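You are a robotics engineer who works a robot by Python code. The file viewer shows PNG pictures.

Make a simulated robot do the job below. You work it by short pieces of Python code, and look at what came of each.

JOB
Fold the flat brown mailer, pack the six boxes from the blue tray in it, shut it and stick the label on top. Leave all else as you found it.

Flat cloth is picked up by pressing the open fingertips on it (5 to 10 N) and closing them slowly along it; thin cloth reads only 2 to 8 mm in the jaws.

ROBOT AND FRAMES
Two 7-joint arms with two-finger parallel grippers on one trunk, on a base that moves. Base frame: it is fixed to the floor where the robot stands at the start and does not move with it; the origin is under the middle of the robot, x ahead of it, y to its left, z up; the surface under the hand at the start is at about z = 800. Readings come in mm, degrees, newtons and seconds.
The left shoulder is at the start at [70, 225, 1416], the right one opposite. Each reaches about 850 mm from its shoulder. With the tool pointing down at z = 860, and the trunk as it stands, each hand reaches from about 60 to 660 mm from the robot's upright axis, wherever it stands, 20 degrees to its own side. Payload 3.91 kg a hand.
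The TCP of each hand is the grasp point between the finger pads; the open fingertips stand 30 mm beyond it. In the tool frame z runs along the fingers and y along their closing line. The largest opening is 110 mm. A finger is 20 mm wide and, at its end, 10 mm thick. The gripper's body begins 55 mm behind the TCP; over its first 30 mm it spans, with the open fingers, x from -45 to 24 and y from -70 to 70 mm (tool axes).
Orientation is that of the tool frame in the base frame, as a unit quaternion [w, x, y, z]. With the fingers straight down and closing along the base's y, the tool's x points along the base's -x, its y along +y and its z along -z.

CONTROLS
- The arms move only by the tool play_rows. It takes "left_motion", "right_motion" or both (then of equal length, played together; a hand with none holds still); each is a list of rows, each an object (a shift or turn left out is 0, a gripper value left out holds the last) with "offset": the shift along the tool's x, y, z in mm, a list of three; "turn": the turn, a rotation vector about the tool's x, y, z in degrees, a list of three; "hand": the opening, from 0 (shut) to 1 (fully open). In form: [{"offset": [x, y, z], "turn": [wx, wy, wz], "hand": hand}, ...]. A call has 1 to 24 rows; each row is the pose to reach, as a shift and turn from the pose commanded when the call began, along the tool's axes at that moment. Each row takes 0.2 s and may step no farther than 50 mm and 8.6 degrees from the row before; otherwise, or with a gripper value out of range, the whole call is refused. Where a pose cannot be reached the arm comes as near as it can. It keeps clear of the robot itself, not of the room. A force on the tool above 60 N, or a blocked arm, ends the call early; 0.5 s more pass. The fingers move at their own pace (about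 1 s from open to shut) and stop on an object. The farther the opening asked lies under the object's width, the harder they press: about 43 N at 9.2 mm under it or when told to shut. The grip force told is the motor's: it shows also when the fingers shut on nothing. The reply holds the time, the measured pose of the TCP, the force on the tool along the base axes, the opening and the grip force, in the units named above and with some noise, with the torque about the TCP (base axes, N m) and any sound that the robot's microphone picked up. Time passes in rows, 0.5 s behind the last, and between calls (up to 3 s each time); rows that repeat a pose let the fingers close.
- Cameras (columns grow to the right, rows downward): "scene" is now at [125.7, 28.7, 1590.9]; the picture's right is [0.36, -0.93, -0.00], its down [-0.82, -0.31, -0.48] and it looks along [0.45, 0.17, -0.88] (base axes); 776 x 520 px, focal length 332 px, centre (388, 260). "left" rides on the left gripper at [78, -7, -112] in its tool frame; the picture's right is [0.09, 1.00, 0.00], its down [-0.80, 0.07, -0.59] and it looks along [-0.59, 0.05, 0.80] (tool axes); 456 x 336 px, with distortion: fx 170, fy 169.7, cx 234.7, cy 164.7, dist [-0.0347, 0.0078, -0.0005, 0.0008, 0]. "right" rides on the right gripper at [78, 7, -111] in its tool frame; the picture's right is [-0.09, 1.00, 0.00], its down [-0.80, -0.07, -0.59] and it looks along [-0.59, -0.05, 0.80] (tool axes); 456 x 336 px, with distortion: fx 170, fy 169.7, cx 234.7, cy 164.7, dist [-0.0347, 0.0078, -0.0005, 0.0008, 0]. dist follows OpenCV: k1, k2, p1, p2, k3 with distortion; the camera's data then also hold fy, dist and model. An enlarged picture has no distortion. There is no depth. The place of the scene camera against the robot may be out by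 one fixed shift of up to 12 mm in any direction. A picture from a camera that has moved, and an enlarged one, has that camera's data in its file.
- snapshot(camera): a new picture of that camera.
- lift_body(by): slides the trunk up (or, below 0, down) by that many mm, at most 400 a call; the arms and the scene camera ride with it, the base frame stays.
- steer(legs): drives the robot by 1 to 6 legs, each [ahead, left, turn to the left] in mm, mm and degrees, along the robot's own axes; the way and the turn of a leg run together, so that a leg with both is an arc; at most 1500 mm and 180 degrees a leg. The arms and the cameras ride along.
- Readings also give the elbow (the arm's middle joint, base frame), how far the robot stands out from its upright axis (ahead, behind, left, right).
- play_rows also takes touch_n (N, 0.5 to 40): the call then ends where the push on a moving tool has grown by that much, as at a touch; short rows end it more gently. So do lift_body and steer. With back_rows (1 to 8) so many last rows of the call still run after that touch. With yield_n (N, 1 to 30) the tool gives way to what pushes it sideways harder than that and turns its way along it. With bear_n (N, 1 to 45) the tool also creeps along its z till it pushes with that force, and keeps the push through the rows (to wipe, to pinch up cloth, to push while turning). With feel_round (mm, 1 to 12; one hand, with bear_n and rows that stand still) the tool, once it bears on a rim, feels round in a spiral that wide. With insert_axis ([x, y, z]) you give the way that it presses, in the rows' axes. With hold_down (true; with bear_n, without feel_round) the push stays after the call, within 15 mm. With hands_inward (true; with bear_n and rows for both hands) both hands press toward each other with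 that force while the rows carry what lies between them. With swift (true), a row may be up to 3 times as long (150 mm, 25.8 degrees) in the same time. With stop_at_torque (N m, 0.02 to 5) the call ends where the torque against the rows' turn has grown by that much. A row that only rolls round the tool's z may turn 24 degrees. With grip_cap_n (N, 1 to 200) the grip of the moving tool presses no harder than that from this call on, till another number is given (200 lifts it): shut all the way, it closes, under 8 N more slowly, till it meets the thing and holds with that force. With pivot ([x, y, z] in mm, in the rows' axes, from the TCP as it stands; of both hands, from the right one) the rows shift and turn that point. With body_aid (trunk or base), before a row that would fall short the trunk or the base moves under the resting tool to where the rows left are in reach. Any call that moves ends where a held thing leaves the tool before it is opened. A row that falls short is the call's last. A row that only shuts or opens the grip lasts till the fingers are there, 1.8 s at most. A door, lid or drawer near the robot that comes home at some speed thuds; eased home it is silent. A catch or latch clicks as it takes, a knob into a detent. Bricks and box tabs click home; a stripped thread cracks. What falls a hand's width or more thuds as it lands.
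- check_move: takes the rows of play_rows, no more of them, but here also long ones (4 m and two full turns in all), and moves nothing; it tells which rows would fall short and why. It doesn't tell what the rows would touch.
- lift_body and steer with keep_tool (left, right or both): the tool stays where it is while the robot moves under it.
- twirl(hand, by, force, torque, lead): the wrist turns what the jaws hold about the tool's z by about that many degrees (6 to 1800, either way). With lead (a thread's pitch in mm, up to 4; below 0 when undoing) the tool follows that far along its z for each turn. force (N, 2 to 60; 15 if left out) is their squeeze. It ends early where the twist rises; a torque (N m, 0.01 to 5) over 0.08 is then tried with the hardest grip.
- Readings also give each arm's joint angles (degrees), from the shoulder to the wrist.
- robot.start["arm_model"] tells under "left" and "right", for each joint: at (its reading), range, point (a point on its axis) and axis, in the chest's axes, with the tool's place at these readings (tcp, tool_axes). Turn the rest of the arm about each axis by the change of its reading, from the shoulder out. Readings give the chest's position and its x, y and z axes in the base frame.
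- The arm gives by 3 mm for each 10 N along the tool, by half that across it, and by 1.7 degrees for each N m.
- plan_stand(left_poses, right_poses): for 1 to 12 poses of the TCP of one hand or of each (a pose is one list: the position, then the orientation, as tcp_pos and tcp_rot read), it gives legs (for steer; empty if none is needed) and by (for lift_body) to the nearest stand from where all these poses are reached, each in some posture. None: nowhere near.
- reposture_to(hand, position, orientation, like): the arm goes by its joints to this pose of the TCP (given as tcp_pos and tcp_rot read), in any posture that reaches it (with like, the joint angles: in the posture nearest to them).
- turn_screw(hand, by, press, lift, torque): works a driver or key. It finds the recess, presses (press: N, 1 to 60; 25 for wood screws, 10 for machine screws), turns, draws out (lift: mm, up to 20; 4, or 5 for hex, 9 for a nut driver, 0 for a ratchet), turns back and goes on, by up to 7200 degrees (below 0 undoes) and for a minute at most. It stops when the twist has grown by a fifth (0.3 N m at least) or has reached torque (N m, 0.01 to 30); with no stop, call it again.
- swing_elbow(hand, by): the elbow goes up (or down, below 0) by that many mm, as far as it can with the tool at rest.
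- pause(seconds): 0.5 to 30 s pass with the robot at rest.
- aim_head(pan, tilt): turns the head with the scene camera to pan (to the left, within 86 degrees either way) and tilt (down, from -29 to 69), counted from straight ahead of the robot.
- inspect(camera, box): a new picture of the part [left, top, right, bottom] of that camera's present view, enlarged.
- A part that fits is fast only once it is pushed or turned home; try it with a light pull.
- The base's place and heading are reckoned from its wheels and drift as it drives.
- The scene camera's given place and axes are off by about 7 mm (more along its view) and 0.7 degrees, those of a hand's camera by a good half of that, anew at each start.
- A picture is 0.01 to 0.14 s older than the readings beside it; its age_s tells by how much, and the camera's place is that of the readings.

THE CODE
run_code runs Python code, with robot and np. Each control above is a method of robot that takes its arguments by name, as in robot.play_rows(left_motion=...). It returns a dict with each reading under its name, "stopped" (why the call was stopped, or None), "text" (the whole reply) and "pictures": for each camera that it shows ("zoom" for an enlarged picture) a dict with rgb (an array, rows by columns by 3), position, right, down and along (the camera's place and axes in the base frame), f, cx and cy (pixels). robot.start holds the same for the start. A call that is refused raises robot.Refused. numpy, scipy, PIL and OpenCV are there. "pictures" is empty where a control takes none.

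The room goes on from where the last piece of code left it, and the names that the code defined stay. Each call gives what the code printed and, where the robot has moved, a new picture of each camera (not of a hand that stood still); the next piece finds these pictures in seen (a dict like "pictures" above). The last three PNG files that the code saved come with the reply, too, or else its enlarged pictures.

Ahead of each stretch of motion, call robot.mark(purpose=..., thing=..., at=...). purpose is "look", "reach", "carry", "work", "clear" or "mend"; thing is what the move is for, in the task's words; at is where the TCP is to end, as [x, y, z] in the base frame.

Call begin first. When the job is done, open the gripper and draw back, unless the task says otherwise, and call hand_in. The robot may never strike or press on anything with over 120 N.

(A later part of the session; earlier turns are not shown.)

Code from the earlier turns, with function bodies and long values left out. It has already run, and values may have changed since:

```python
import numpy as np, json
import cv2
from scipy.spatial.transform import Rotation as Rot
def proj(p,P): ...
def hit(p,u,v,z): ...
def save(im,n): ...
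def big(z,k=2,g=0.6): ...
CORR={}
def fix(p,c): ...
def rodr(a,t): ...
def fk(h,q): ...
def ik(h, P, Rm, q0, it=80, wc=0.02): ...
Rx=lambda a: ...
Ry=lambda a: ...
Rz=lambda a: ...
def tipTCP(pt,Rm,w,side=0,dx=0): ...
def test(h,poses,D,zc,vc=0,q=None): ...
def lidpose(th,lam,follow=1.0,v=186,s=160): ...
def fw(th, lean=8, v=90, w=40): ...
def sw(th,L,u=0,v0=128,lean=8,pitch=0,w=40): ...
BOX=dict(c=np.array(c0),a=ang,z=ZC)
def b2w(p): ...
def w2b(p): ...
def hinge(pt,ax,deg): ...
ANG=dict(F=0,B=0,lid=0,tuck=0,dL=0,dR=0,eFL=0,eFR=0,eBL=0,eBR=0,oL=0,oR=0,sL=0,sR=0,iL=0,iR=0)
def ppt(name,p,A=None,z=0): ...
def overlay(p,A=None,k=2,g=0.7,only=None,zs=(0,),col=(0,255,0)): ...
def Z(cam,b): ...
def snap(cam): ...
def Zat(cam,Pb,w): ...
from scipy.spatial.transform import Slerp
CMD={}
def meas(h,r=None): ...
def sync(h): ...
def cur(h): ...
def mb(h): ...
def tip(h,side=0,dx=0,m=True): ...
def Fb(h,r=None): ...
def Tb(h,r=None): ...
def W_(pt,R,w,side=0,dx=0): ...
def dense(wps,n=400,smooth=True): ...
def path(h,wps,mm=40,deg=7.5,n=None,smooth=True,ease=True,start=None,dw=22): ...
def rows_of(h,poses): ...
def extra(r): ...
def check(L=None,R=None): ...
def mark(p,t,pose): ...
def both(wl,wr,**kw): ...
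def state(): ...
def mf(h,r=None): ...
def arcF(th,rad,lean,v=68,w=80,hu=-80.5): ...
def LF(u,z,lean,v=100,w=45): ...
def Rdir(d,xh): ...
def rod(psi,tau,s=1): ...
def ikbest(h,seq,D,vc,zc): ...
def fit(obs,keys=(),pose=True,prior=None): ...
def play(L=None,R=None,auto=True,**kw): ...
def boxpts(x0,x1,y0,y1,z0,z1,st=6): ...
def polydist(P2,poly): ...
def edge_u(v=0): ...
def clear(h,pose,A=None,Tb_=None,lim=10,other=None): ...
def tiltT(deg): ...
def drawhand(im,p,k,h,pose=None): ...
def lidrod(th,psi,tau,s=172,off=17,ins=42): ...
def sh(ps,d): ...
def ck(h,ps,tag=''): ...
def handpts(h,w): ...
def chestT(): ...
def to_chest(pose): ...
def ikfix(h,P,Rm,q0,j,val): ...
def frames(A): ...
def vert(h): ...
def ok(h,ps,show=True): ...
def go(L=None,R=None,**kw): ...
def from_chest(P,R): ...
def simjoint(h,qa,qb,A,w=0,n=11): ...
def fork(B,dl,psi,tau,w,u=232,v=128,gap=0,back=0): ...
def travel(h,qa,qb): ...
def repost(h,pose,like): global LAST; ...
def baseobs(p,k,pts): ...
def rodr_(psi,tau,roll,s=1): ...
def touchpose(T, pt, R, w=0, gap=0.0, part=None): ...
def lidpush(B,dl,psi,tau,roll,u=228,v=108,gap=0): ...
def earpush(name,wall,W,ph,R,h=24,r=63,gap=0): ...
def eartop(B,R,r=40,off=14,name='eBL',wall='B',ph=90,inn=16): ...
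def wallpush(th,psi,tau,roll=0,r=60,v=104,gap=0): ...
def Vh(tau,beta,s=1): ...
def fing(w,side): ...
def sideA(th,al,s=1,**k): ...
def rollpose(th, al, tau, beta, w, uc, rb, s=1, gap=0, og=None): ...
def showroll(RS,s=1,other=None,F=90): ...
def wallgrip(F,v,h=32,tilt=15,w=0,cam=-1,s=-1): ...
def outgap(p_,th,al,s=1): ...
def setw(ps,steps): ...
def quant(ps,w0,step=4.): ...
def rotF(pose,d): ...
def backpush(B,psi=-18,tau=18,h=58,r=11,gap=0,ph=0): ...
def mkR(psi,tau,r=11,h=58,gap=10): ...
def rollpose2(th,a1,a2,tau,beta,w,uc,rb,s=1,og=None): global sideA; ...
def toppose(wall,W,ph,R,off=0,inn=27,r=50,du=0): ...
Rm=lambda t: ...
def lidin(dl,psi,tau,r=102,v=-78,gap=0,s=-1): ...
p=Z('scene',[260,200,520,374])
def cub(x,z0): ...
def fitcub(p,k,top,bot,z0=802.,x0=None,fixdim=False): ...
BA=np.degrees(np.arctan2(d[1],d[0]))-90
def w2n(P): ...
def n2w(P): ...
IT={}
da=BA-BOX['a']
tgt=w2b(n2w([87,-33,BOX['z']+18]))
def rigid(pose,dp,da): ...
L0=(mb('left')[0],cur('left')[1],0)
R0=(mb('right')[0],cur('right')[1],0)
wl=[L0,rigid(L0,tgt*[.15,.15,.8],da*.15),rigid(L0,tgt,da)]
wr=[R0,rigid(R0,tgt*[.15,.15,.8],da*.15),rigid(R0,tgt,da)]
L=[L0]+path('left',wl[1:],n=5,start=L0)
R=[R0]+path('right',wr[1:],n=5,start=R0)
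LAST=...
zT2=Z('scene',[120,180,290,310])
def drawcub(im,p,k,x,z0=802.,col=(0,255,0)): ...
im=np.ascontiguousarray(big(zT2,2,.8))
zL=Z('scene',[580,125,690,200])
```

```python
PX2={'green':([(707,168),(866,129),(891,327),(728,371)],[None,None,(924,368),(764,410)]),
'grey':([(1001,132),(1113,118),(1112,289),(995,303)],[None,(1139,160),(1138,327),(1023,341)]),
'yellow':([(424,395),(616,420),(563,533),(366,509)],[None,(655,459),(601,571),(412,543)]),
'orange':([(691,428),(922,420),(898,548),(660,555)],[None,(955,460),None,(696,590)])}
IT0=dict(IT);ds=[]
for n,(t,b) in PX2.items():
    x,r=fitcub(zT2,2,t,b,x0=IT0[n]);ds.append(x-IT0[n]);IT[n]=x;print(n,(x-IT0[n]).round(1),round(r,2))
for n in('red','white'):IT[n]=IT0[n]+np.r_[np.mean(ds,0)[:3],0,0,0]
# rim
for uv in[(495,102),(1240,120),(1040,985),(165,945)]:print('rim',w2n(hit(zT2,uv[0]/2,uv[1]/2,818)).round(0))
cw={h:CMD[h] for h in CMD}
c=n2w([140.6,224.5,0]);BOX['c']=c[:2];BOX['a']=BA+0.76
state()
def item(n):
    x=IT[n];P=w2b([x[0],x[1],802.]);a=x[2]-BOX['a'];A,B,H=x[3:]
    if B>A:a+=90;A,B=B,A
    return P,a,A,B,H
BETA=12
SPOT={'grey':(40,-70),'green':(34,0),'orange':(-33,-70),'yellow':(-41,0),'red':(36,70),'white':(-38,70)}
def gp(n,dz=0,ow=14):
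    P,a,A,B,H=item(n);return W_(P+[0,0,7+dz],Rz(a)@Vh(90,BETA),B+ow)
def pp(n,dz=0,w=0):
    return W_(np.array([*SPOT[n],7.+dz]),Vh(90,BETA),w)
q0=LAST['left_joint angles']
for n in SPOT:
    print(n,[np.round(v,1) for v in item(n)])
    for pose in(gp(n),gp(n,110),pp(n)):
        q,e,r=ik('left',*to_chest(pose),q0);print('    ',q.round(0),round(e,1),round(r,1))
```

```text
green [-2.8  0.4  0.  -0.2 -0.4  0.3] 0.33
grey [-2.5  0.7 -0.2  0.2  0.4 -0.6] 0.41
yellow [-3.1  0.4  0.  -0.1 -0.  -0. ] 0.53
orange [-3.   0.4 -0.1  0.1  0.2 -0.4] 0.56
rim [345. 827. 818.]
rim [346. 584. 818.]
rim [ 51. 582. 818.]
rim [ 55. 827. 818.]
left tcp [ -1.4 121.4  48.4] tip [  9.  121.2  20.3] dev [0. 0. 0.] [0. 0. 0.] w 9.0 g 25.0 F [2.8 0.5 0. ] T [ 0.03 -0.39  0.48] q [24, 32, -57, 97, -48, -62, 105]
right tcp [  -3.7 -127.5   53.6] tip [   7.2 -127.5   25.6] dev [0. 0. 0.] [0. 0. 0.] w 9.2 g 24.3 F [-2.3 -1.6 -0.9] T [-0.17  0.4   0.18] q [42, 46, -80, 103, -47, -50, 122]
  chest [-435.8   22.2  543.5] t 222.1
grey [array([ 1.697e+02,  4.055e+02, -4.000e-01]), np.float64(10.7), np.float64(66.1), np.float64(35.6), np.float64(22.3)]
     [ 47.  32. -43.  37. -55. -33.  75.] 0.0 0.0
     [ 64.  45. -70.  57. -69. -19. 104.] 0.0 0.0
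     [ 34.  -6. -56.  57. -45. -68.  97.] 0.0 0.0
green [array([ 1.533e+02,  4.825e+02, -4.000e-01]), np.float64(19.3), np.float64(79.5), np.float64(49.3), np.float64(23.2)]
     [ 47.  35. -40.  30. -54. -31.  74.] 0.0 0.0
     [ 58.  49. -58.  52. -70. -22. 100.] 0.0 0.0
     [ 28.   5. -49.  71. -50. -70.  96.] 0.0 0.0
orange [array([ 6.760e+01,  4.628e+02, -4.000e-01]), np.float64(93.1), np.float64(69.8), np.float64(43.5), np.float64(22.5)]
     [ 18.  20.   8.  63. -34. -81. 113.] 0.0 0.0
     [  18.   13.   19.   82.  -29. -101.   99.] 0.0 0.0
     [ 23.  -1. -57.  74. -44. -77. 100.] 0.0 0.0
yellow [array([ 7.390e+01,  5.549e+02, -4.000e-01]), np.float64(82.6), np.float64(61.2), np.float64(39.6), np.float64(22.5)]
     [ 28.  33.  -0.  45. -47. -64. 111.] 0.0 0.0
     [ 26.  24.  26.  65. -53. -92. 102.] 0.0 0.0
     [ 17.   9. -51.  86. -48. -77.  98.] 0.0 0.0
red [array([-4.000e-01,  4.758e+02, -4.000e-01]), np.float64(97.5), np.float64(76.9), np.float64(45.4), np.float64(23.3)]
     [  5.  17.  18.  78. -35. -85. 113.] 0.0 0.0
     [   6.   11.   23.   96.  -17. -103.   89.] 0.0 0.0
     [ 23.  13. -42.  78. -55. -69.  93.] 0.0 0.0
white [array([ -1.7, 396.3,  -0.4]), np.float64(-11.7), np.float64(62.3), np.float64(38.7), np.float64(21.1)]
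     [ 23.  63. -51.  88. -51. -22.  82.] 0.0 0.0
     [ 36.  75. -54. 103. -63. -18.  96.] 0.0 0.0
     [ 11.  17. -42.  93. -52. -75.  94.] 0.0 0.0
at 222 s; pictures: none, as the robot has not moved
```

```python
def Aof(th,ph,tk=None):
    A=dict(ANG,lid=180-th-ANG['B'],dL=ph,dR=ph)
    if tk is not None:A['tuck']=tk
    return A
def flappose(s,th,ph,gam=35,r=108,d=50,flip=1,back=0,w=0):
    T=frames(Aof(th,ph))['dL' if s>0 else 'dR'];g=np.radians(gam)
    a=np.array([-np.cos(g),-s*np.sin(g),0]);x=flip*np.array([-np.sin(g),s*np.cos(g),0])
    R=T[:3,:3]@Rdir(a,x);c=T[:3,:3]@(np.array([160+r,s*(117.5+d),-1.5])-a*back)+T[:3,3]
    return W_(c,R,w)
TH0=180-ANG['B']-ANG['lid'];print(TH0)
for h,s in(('left',1),('right',-1)):
  for gam in(35,50):
    for flip in(1,-1):
        q=LAST[h+'_joint angles'];print(h,gam,flip)
        seq=[flappose(s,TH0,0,gam,flip=flip,back=50)]+[flappose(s,th,ph,gam,flip=flip) for th,ph in[(TH0,0),(105,30),(90,60),(75,92),(60,92),(43,92)]]
        st=cur(h)
        for k,pose in enumerate(seq):
            for ps in path(h,[pose],start=st,deg=20,mm=80):q,e,r=ik(h,*to_chest(ps),q)
            st=pose
            if k in(0,1,4,6):print('   ',q.round(0),round(e,1),round(r,1),pose[0].round(0),pose[1][:,2].round(2),pose[1][:,0].round(2))
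```

```text
118.90184662197282
left 35 1
    [  87.   13. -145.   27.  -12.   92.   82.] 15.1 2.6 [173. 213. 229.] [-0.4  -0.57 -0.72] [-0.28  0.82 -0.5 ]
    [  85.   11. -144.   29.  -31.   86.   65.] 0.1 0.0 [153. 185. 193.] [-0.4  -0.57 -0.72] [-0.28  0.82 -0.5 ]
    [  62.   44. -115.  124.   29.  -78.   81.] 0.0 0.0 [-10. 115. 187.] [ 0.77  0.02 -0.64] [-0.64 -0.03 -0.77]
    [  72.    4. -145.  103.  -22. -112.  170.] 35.8 1.9 [-54. 115. 118.] [ 0.99  0.02 -0.14] [-0.14 -0.03 -0.99]
left 35 -1
    [  71.    1.   24.    8.   33. -111.   61.] 0.1 0.0 [173. 213. 229.] [-0.4  -0.57 -0.72] [ 0.28 -0.82  0.5 ]
    [  68.   -2.   22.    9.   47. -109.   49.] 0.1 0.0 [153. 185. 193.] [-0.4  -0.57 -0.72] [ 0.28 -0.82  0.5 ]
    [  58.   42. -115.  123.   45.  -78. -114.] 0.0 0.0 [-10. 115. 187.] [ 0.77  0.02 -0.64] [0.64 0.03 0.77]
    [  66.    9. -142.  101.  -43. -113.    6.] 5.8 1.7 [-54. 115. 118.] [ 0.99  0.02 -0.14] [0.14 0.03 0.99]
left 50 1
    [  81.   21. -134.   28.   -9.   92.   82.] 0.0 0.0 [166. 229. 216.] [-0.31 -0.77 -0.56] [-0.37  0.64 -0.67]
    [  80.   18. -130.   30.  -29.   85.   64.] 0.0 0.0 [150. 190. 188.] [-0.31 -0.77 -0.56] [-0.37  0.64 -0.67]
    [-14.  21. -52. 118.  56. -28.  -1.] 0.0 0.0 [-14. 115. 181.] [ 0.91  0.03 -0.42] [-0.42 -0.02 -0.91]
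    [-22.  10. -44.  85.  53.  31.  17.] 0.0 0.0 [-54. 115. 110.] [0.99 0.03 0.12] [ 0.12 -0.02 -0.99]
left 50 -1
    [  69.    5.   38.    8.   34. -111.   58.] 0.1 0.0 [166. 229. 216.] [-0.31 -0.77 -0.56] [ 0.37 -0.64  0.67]
    [  66.    1.   36.    8.   47. -109.   46.] 0.1 0.0 [150. 190. 188.] [-0.31 -0.77 -0.56] [ 0.37 -0.64  0.67]
    [  14.   33.  -83.  115.   78.  -42. -168.] 0.1 0.1 [-14. 115. 181.] [ 0.91  0.03 -0.42] [0.42 0.02 0.91]
    [ -11.   16.  -61.   81.   71.   21. -153.] 0.0 0.0 [-54. 115. 110.] [0.99 0.03 0.12] [-0.12  0.02  0.99]
right 35 1
    [  77.   17. -142.   12.   29.  102.  116.] 0.1 0.0 [ 173. -213.  229.] [-0.4   0.57 -0.72] [-0.28 -0.82 -0.5 ]
    [  71.   16. -140.   10.   46.  100.  131.] 0.0 0.0 [ 153. -185.  193.] [-0.4   0.57 -0.72] [-0.28 -0.82 -0.5 ]
    [ -64.  -21. -145.    4.   82.   -6.  170.] 821.5 117.1 [ -10. -115.  187.] [ 0.77 -0.02 -0.64] [-0.64  0.03 -0.77]
    [ -4. -21. -97.   4.  82.  -8. 124.] 252.0 56.3 [ -54. -115.  118.] [ 0.99 -0.02 -0.14] [-0.14  0.03 -0.99]
right 35 -1
    [  81.    8. -145.    9.  -54.  102.  170.] 48.4 53.8 [ 173. -213.  229.] [-0.4   0.57 -0.72] [0.28 0.82 0.5 ]
    [  78.    6. -145.    9.  -60.   98.  170.] 34.1 46.6 [ 153. -185.  193.] [-0.4   0.57 -0.72] [0.28 0.82 0.5 ]
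    [  50.   53. -108.  126.   46.  -71. -121.] 0.0 0.0 [ -10. -115.  187.] [ 0.77 -0.02 -0.64] [ 0.64 -0.03  0.77]
    [  -9.   33.  -68.  100.   70.   -4. -155.] 0.0 0.0 [ -54. -115.  118.] [ 0.99 -0.02 -0.14] [ 0.14 -0.03  0.99]
right 50 1
    [  75.   24. -132.   19.   16.   99.  101.] 0.0 0.0 [ 166. -229.  216.] [-0.31  0.77 -0.56] [-0.37 -0.64 -0.67]
    [  70.   23. -130.   19.   40.   95.  122.] 0.0 0.0 [ 150. -190.  188.] [-0.31  0.77 -0.56] [-0.37 -0.64 -0.67]
    [ -64.  -21. -145.    4.   82.   -7.  170.] 816.9 124.1 [ -14. -115.  181.] [ 0.91 -0.03 -0.42] [-0.42  0.02 -0.91]
    [ -4. -21. -99.   4.  82.  -7. 106.] 251.1 43.7 [ -54. -115.  110.] [ 0.99 -0.03  0.12] [ 0.12  0.02 -0.99]
right 50 -1
    [  75.   15. -142.    7.  -35.  105.  170.] 4.0 63.6 [ 166. -229.  216.] [-0.31  0.77 -0.56] [0.37 0.64 0.67]
    [  73.   11. -141.    7.  -49.  103.  170.] 2.5 51.9 [ 150. -190.  188.] [-0.31  0.77 -0.56] [0.37 0.64 0.67]
    [ 168.   -9.   12.    4.  -82.   -7. -170.] 1014.0 128.6 [ -14. -115.  181.] [ 0.91 -0.03 -0.42] [ 0.42 -0.02  0.91]
    [ 168.   20.    4.    4.  -82.   -8. -170.] 1114.6 87.9 [ -54. -115.  110.] [ 0.99 -0.03  0.12] [-0.12 -0.02  0.99]
at 222 s; pictures: none, as the robot has not moved
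```

```python
def flappose(s,th,ph,gam=55,r=117,d=54,flip=1,back=0,w=0,pre=0):
    n='dL' if s>0 else 'dR';T=frames(Aof(th,ph))[n];T2=frames(Aof(th,ph+pre))[n];g=np.radians(gam)
    a=np.array([-np.cos(g),-s*np.sin(g),0]);x=flip*np.array([-np.sin(g),s*np.cos(g),0])
    R=T2[:3,:3]@Rdir(a,x);c=T[:3,:3]@np.array([160+r,s*(117.5+d),-1.5])+T[:3,3]+R[:,2]*(15-back)
    return W_(c,R,w)
def flapseq(s,flip=1):
    ph0=ANG['dL' if s>0 else 'dR']
    return [flappose(s,TH0,ph0,flip=flip,back=55,pre=20-ph0,w=40),flappose(s,TH0,ph0,flip=flip,pre=20-ph0,w=40)]+[flappose(s,th,ph,g,flip=flip) for th,ph,g in[(116,25,55),(108,50,55),(97,75,55),(82,92,55),(62,92,48),(43,92,36)]]
for h,s in(('left',1),('right',-1)):
    for flip in(1,-1):
        P,R,w=cur(h);up=(P+[-15,0,90],R,24);seq=[up]+flapseq(s,flip)
        q=LAST[h+'_joint angles'];print(h,flip);st=cur(h)
        for k,pose in enumerate(seq):
            for ps in path(h,[pose],start=st,deg=20,mm=80):q,e,r=ik(h,*to_chest(ps),q)
            st=pose
            if k in(1,2,4,6,8):print('   ',q.round(0),round(e,1),round(r,1),pose[0].round(0),pose[1][:,2].round(2),pose[1][:,0].round(2))
        print(robot.check_move(**{h+'_motion':rows_of(h,seq)})['text'][:400])
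```

```text
left 1
    [  45.  -17.   47.   70.    7. -113.  -85.] 25.3 7.6 [137. 224. 230.] [-0.03 -0.77 -0.64] [-0.57  0.54 -0.62]
    [  40.  -19.   39.   67.   24. -113.  -97.] 7.1 2.1 [135. 182. 194.] [-0.03 -0.77 -0.64] [-0.57  0.54 -0.62]
    [  17.  -21.    9.  100.   82. -102. -122.] 12.4 1.8 [ 79. 160. 212.] [ 0.42 -0.53 -0.74] [-0.67  0.37 -0.64]
    [-12.  18. -49. 118.  54. -33.  -4.] 0.0 0.0 [  6. 115. 192.] [ 0.89  0.03 -0.45] [-0.45 -0.02 -0.89]
    [-22.  17. -49.  99.  52.   9.  12.] 0.0 0.0 [-48. 115. 119.] [ 0.99  0.02 -0.12] [-0.12 -0.03 -0.99]
every row is in reach
left -1
    [  45.  -17.   47.   70.    8. -113.   95.] 25.4 7.7 [137. 224. 230.] [-0.03 -0.77 -0.64] [ 0.57 -0.54  0.62]
    [  40.  -19.   39.   67.   25. -113.   82.] 7.3 2.2 [135. 182. 194.] [-0.03 -0.77 -0.64] [ 0.57 -0.54  0.62]
    [  17.  -21.    9.  100.   82. -102.   58.] 12.4 1.8 [ 79. 160. 212.] [ 0.42 -0.53 -0.74] [ 0.67 -0.37  0.64]
    [-32. -12. -26. 120.  28. -22. 156.] 0.0 0.0 [  6. 115. 192.] [ 0.89  0.03 -0.45] [0.45 0.02 0.89]
    [-42. -17. -11. 103.   0.  21. 162.] 0.0 0.0 [-48. 115. 119.] [ 0.99  0.02 -0.12] [0.12 0.03 0.99]
left hand would fall short: row 2, 3, 4, 5, 6, 7, 8, 9 (row 2: joint 5, 7 at its end (1 is at the shoulder); short by 145.0 mm and 98.0 degrees; another posture of the arm reaches the last pose; with body_aid the robot looks for a place from which the rows are in reach)
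right 1
    [  82.   42. -104.   51.  -58.   57.   53.] 0.0 0.0 [ 149. -225.  223.] [-0.03  0.77 -0.64] [-0.57 -0.54 -0.62]
    [ 76.  39. -98.  52. -55.  51.  55.] 0.0 0.0 [ 147. -183.  188.] [-0.03  0.77 -0.64] [-0.57 -0.54 -0.62]
    [ 54.  67. -73. 107. -38.  -4.  85.] 0.0 0.0 [  79. -160.  212.] [ 0.42  0.53 -0.74] [-0.67 -0.37 -0.64]
    [ -2.  37. -59. 121.  60. -41.  12.] 0.0 0.0 [   6. -115.  192.] [ 0.89 -0.03 -0.45] [-0.45  0.02 -0.89]
    [-23.  24. -47. 102.  54.   7.  17.] 0.0 0.0 [ -48. -115.  119.] [ 0.99 -0.02 -0.12] [-0.12  0.03 -0.99]
every row is in reach
right -1
    [  62.   19.   79.    4.  -82. -113.  170.] 28.4 2.8 [ 149. -225.  223.] [-0.03  0.77 -0.64] [0.57 0.54 0.62]
    [  58.    7.   85.   14.  -82. -113.  170.] 18.3 7.1 [ 147. -183.  188.] [-0.03  0.77 -0.64] [0.57 0.54 0.62]
    [  17.  -20.   15.  102.   72. -105.   64.] 0.0 0.0 [  79. -160.  212.] [ 0.42  0.53 -0.74] [0.67 0.37 0.64]
    [-35. -13. -16. 124.  18. -24. 159.] 0.0 0.0 [   6. -115.  192.] [ 0.89 -0.03 -0.45] [ 0.45 -0.02  0.89]
    [-43. -17.  -3. 106.  -6.  19. 164.] 0.0 0.0 [ -48. -115.  119.] [ 0.99 -0.02 -0.12] [ 0.12 -0.03  0.99]
right hand would fall short: row 2, 3, 4, 5, 6, 7, 8, 9 (row 2: joint 5, 7 at its end (1 is at the shoulder); short by 130.0 mm and 87.0 degrees; another posture of the arm reaches the last pose; with body_aid the robot looks for a place from which the rows are in reach)
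at 222 s; pictures: scene
```

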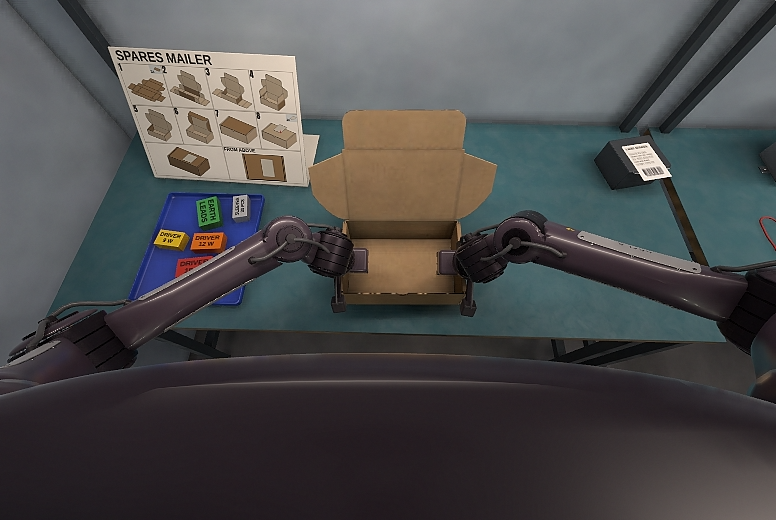

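```python
Ll=(cur('left')[0]+[0,0,-16],cur('left')[1],0);Rl=(cur('right')[0]+[0,0,-18.5],cur('right')[1],0)
mark('carry','folded mailer',Ll)
L,R=both([Ll],[Rl],mm=8);L+=[(Ll[0],Ll[1],26)]*2;R+=[(Rl[0],Rl[1],26)]*2
go(L,R,auto=False)
Lu=(Ll[0]+[-12,0,92],Ll[1],26);Ru=(Rl[0]+[-12,0,92],Rl[1],26)
pre=gp('grey',45);park=flapseq(-1)[0]
wl=[(Ll[0]+[-6,0,50],Ll[1],26),Lu,(np.array([45,270,150.]),Rz(5)@Vh(90,16),pre[2]),(pre[0]+[-15,-20,45],pre[1],pre[2]),pre]
Rm=Slerp([0,1],Rot.from_matrix([Rl[1],park[1]]))(.55).as_matrix()
wr=[(Rl[0]+[-6,0,50],Rl[1],26),Ru,(np.array([45,-225,200.]),Rm,40),park]
L,R=both(wl,wr,mm=45,deg=8);L=quant(L,26);R=quant(R,26)
for h,ps in(('left',L),('right',R)):print(h,[(i,c) for i,c in enumerate(clear(h,p_,lim=8) for p_ in ps) if c])
print(len(L),ok('left',L),ok('right',R),LAST['left_gripper_width'],LAST['right_gripper_width'])
```

```text
>> left joints allow a turn about the tool's z of: [340.0, -190.0] | right joints allow a turn about the tool's z of: [190.0, -330.0]
left tcp [  0.3 123.3  33.9] tip [ 10.4 123.1   5.7] dev [1.7 1.9 1.5] [-0.1  0.6 -0.1] w 26.2 g 0.0 F [1.9 0.2 4.7] T [-0.03  0.28  0.  ] q [25, 32, -59, 95, -45, -61, 103]
right tcp [  -1.5 -125.6   36.5] tip [   9.2 -125.6    8.5] dev [2.2 1.9 1.4] [ 0.1  0.4 -0.1] w 26.1 g 0.0 F [ 1.4 -1.9  2.1] T [0.01 0.14 0.06] q [41, 45, -81, 100, -43, -49, 118]
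  chest [-436.   25.  543.] t 223.8
left [(0, 'f+/eBL:7 f+/eFL:7 f+/oL:4 f+/sL:6'), (1, 'f+/eFL:7 f+/oL:4 f+/sL:6')]
right [(0, 'f+/sR:8 f+/iR:6'), (1, 'f+/sR:7 f+/iR:6')]
12 True True 26.2 26.1
at 224 s; pictures: scene, right, left
```

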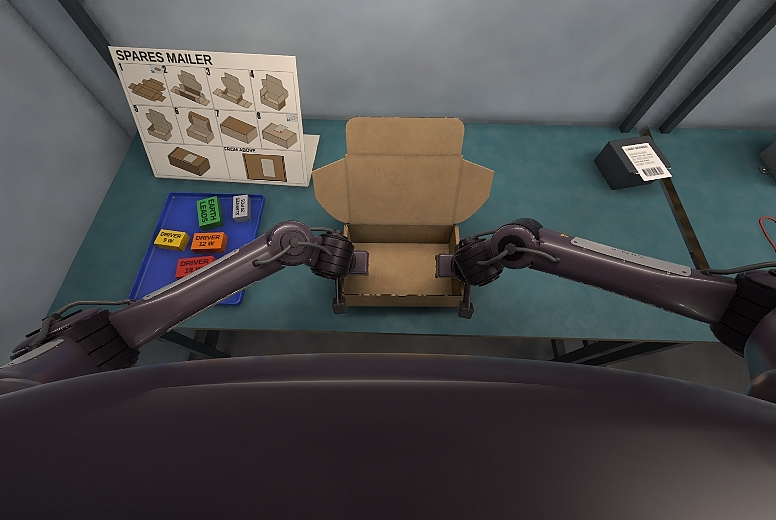

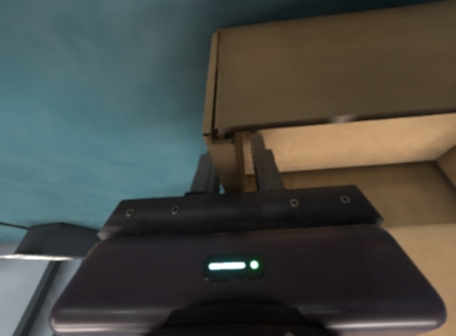

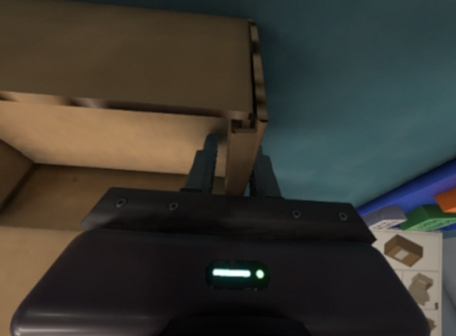

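```python
wl=[(Ll[0]+[-6,2,55],Ll[1],26),(Ll[0]+[-12,4,108],Ll[1],26),(np.array([45,270,155.]),Rz(5)@Vh(90,16),pre[2]),(pre[0]+[-15,-20,45],pre[1],pre[2]),pre]
wr=[(Rl[0]+[-6,0,55],Rl[1],26),(Rl[0]+[-12,-2,108],Rl[1],26),(np.array([45,-230,205.]),Rm,40),park]
L,R=both(wl,wr,mm=42,deg=8);L=quant(L,26);R=quant(R,26)
mark('reach','grey box (sleeves)',gp('grey'))
go(L,R)
pl=snap('left');pl=fix(pl,'left') if 'left' in CORR else pl
```

```text
>> left joints allow a turn about the tool's z of: [310.0, -320.0] | right joints allow a turn about the tool's z of: [140.0, -270.0]
left tcp [165.8 409.4  82. ] tip [171.9 410.3  52.6] dev [2.2 5.  1.1] [-0.4  0.1 -0.1] w 49.3 g 0.1 F [-0.1  0.5  0.2] T [-0.04  0.01 -0.02] q [58, 41, -70, 50, -60, -18, 98]
right tcp [ 151.1 -221.6  223.2] tip [ 150.2 -198.4  204.1] dev [2.2 3.8 0.1] [ 0.1 -0.1 -0. ] w 40.0 g 0.0 F [0.5 0.  0.2] T [ 0.01 -0.01  0.04] q [76, 40, -89, 44, -74, 49, 39]
  chest [-432.5   26.   545.4] t 227.5
at 227 s; pictures: scene, right, left
```

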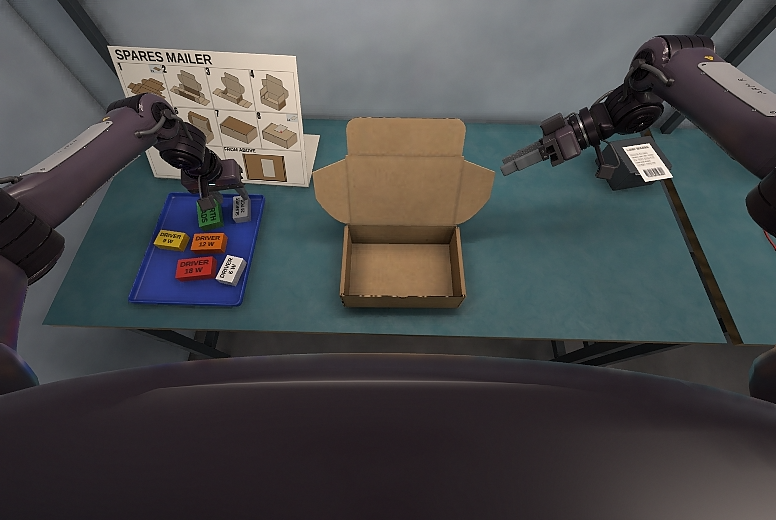

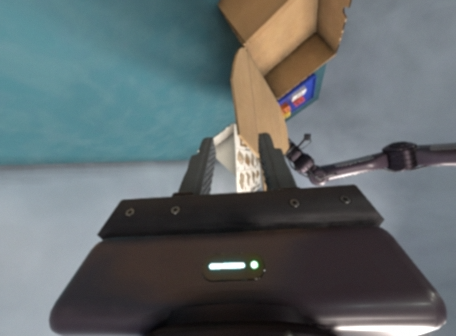

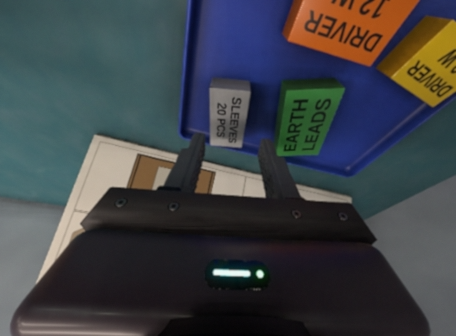

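```python
ql=Z('left',[170,0,456,210]);im=np.ascontiguousarray(big(ql,3,.8))
for n,x in IT.items():drawcub(im,ql,3,x)
save(im,'a')
p=Z('scene',[300,190,500,324]);save(overlay(p,k=2),'b');save(big(p,2,.7),'c')
```

```text
at 227 s; pictures: a.png, b.png, c.png
```

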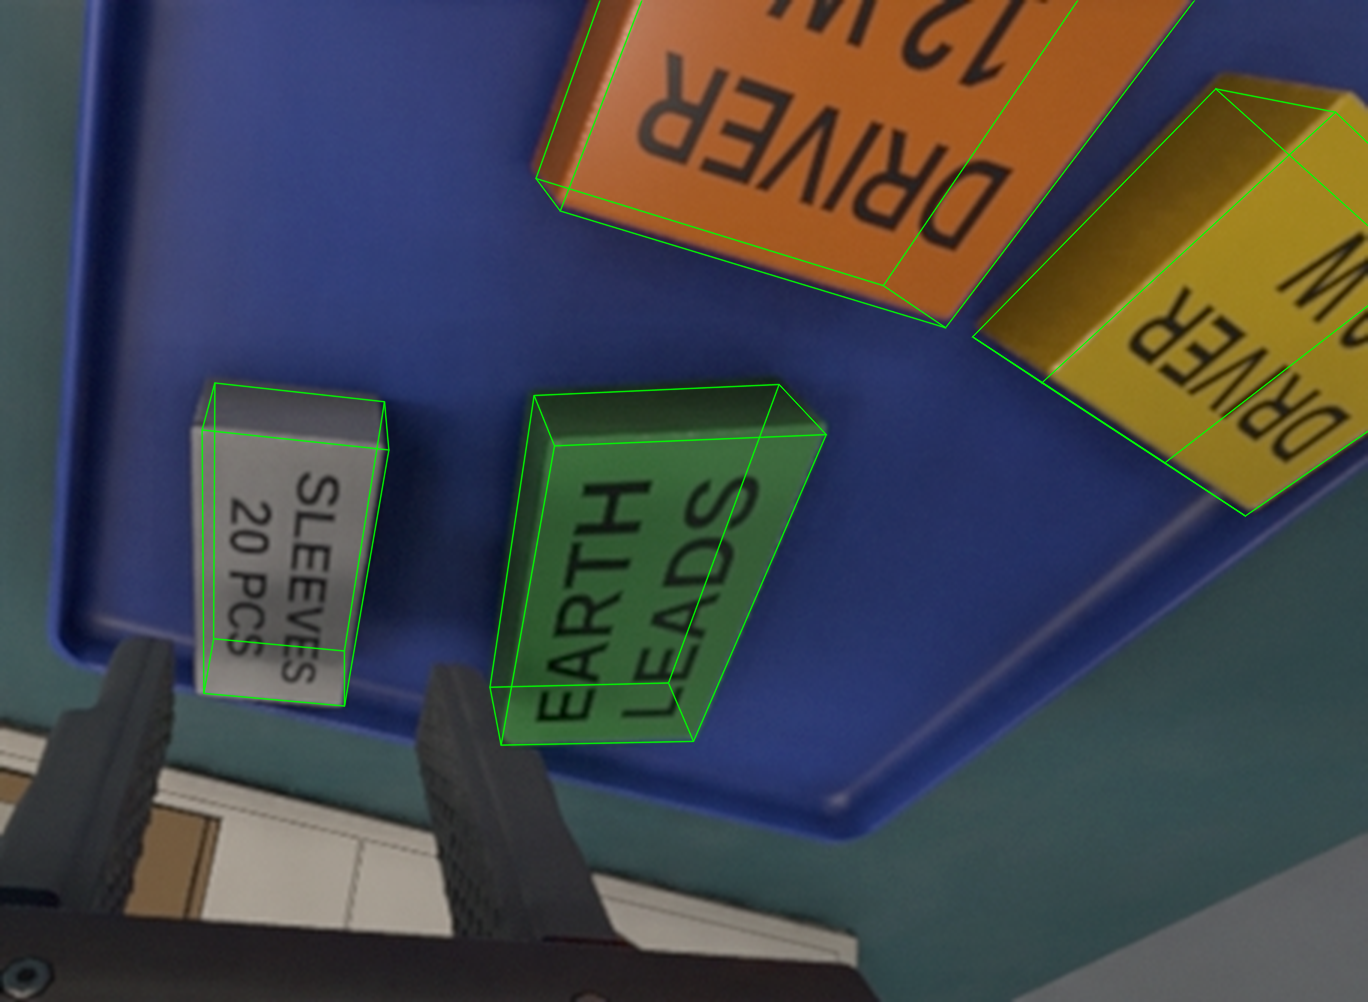

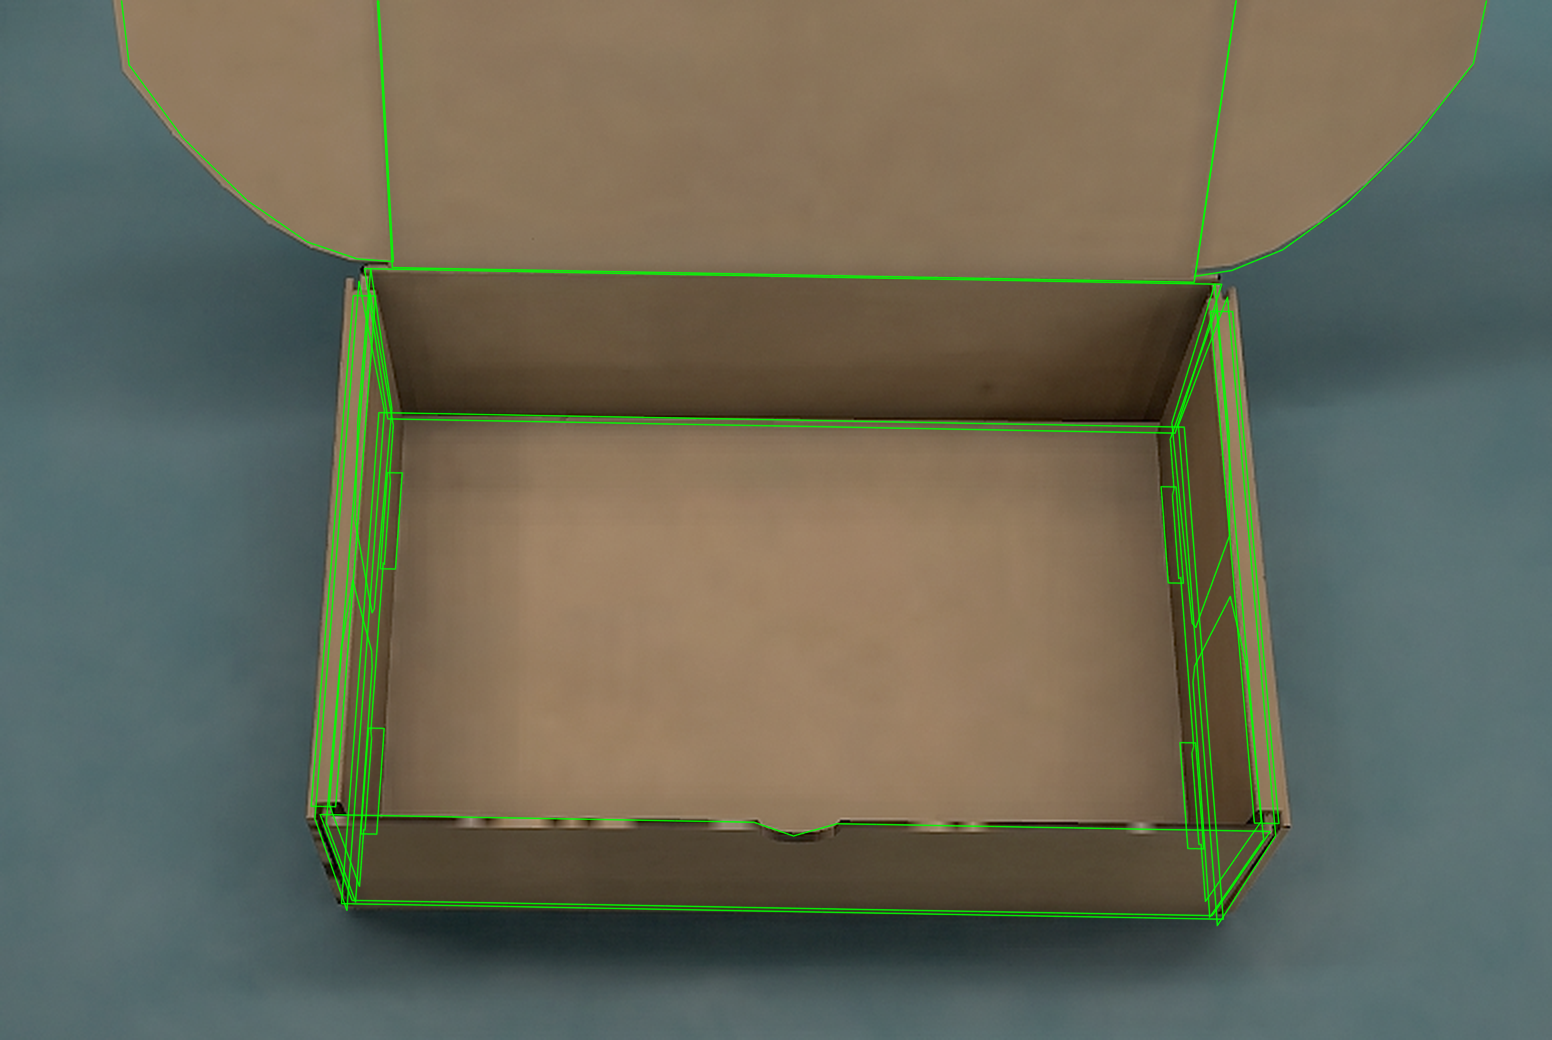

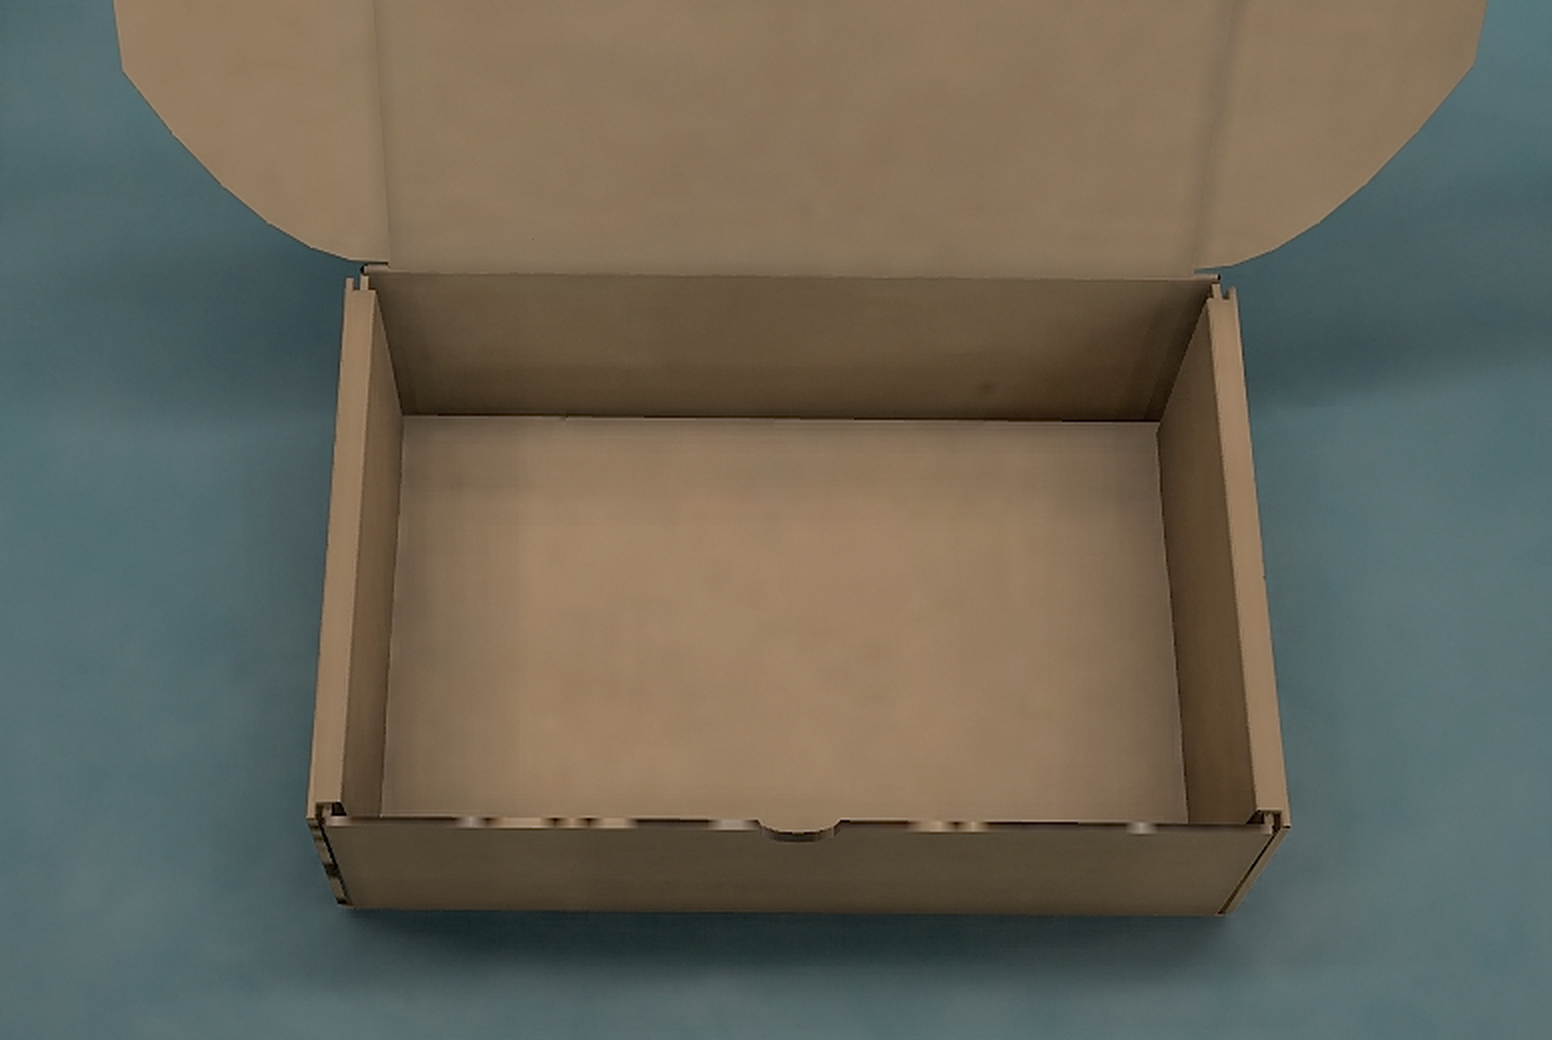

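```python
fit(baseobs(p,2,[((403,418),'base',(80,119.5,0)),((1158,424),'base',(80,-119.5,0)),((797,835),'F',(-149,0)),((366,268),'B',(160,125.7)),((1220,279),'B',(160,-125.7)),((344,907),'base',(-83,128.5,-3)),((1222,914),'base',(-83,-128.5,-3))]),keys=('B','F'))
for n in IT:IT[n]=IT[n]+np.r_[(Rz(BOX['a'])@[-1,-1,0])[:2],0,0,0,0]
SPOT={'grey':(41,-70),'green':(35,0),'orange':(-33,-70),'yellow':(-40,0),'red':(36,70),'white':(-39,70)}
def grab(n):
    g=gp(n);mark('reach',n+' box',g)
    ps=path('left',[g],mm=22)+[(g[0],g[1],0)]*3
    go(ps,auto=False,grip_cap_n=15)
    B=item(n)[3];w=LAST['left_gripper_width'];print('grab',n,'w',w,'want',round(B,1))
    if not(B-5<w<B+3):raise RuntimeError('bad grip')
def slerpR(A,B,t):return Slerp([0,1],Rot.from_matrix([A,B]))(t).as_matrix()
def carryplan(n,dz=30):
    P,R,w=cur('left');e=pp(n,dz);top=pp(n,108)
    mid=(P+top[0])/2;mid[2]=top[0][2]+6;mid[0]=min(mid[0],45);mid[1]=max(mid[1],215)
    wps=[(P+[-3,-3,40],R,0),(P*.6+mid*.4+[0,0,38],slerpR(R,e[1],.2),0),(mid,slerpR(R,e[1],.65),0),(top[0]+[-4,22,2],e[1],0),(top[0]+[-1,2,-28],e[1],0),e]
    return path('left',wps,mm=45,deg=8)
grab('grey');sync('left')
ps=carryplan('grey');print([(i,c) for i,c in enumerate(clear('left',(p_[0],p_[1],36),lim=12) for p_ in ps) if c])
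for p_ in ps:print((p_[0]+p_[1][:,2]*30).round(0))
```

```text
shift [ 2.  -0.3  0.4] {'B': np.float64(85.2), 'F': np.float64(87.3)} res [1.0, -1.2, -1.0, -0.3, -0.1, 0.0, -0.8, 0.1, -0.0, -0.1, 0.4, 0.4, 0.5, 1.1]
  >> left joints allow a turn about the tool's z of: [310.0, -320.0]
left tcp [162.7 401.5  35.2] tip [168.7 402.8   5.8] dev [-1.  -0.9 -0.7] [ 0.3  0.1 -0. ] w 34.9 g 12.1 F [ 0.1 -0.1  0. ] T [-0.01  0.02 -0.04] q [55, 36, -71, 43, -55, -18, 95]
right tcp [ 148.1 -223.8  221.1] tip [ 147.4 -200.7  202. ] dev [ 0.6 -1.4 -2.1] [-0.1 -0.  -0.1] w 40.0 g 0.1 F [ 0.6 -0.2 -0.5] T [ 0.03  0.01 -0.01] q [76, 40, -90, 43, -74, 49, 39]
  chest [-434.9   29.5  545.1] t 231.4
grab grey w 34.9 want 35.6
[]
[168. 402.  28.]
[156. 385.  65.]
[135. 349.  82.]
[112. 313.  96.]
[ 85. 280. 109.]
[ 60. 243. 119.]
[ 49. 200. 121.]
[ 45. 155. 121.]
[ 42. 111. 121.]
[ 40.  66. 120.]
[ 38.  21. 119.]
[ 37. -24. 118.]
[ 39. -62. 103.]
[ 41. -70.  59.]
[ 41. -70.  37.]
at 231 s; pictures: scene, left
```

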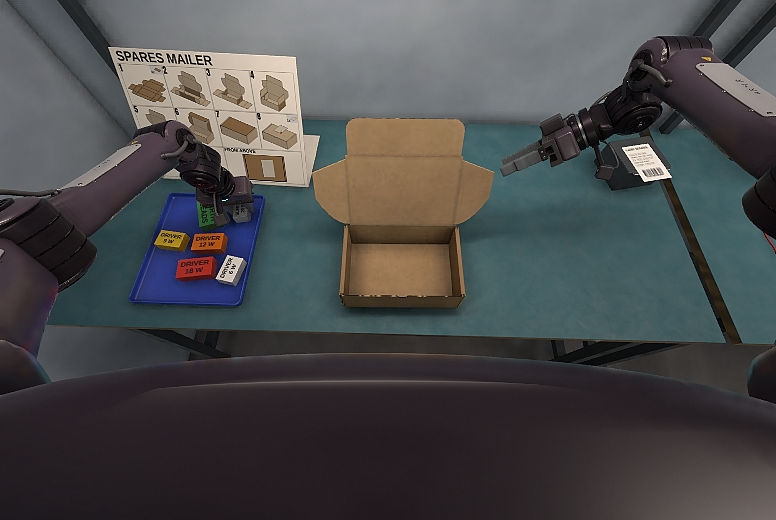

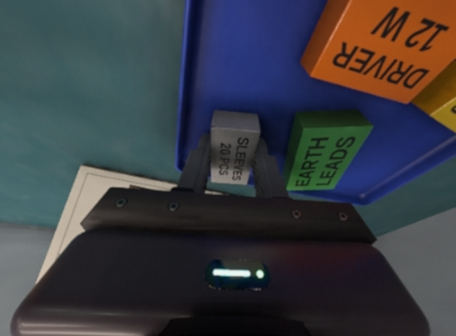

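```python
OFF={}
def inhand(n):
    P,a,A,B,H=item(n);t=tip('left');d=Rz(-a)@(t-P);OFF[n]=np.array([d[0],0,d[2]]);print('in hand',d.round(1))
def pp(n,dz=0,w=0,du=0):
    o=OFF.get(n,np.array([0,0,7.]));return W_(np.array([SPOT[n][0]+du,SPOT[n][1],dz])+o,Vh(90,BETA),w)
def carryplan(n,dz=42):
    P,R,w=cur('left');du=-4 if SPOT[n][0]>0 else 0;e=pp(n,dz,du=du);top=pp(n,108,du=du)
    mid=(P+top[0])/2;mid[2]=top[0][2]+6;mid[0]=min(mid[0],35);mid[1]=max(mid[1],215)
    f=np.clip((P[1]-mid[1])/(P[1]-top[0][1]-22),0,1)
    wps=[(P+[-2,-2,40],R,0),(P*.6+mid*.4+[0,0,38],slerpR(R,e[1],.4*f),0),(mid,slerpR(R,e[1],min(1,1.15*f)),0),(top[0]+[-4,22,2],e[1],0),(top[0]+[-1,2,-28],e[1],0),e]
    return path('left',wps,mm=45,deg=8.3)
inhand('grey');mark('carry','grey box',pp('grey'))
go(carryplan('grey'))
ql=Z('left',[80,0,400,236]);save(overlay(ql,k=3,only=('base','B','F','iR','iL')),'a')
```

```text
in hand [-1.2 -0.6  6.2]
  >> left joints allow a turn about the tool's z of: [150.0, -100.0]
left tcp [ 27.9 -71.7  75.4] tip [ 34.2 -71.7  46.1] dev [-1.7 -1.7 -2.2] [ 0.  -0.2 -0. ] w 34.9 g 12.1 F [ 0.  -0.8 -0.6] T [-0.01  0.05  0.02] q [66, -8, -100, 59, -67, -28, 154]
right tcp [ 147.5 -224.2  220.7] tip [ 146.7 -201.1  201.5] dev [-0.  -1.8 -2.5] [-0.2  0.2 -0.1] w 40.0 g 0.1 F [-0.4 -0.   0. ] T [ 0.01 -0.02 -0.01] q [76, 40, -89, 44, -74, 49, 39]
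  chest [-434.7   27.6  543.5] t 234.9
at 235 s; pictures: scene, left, a.png
```

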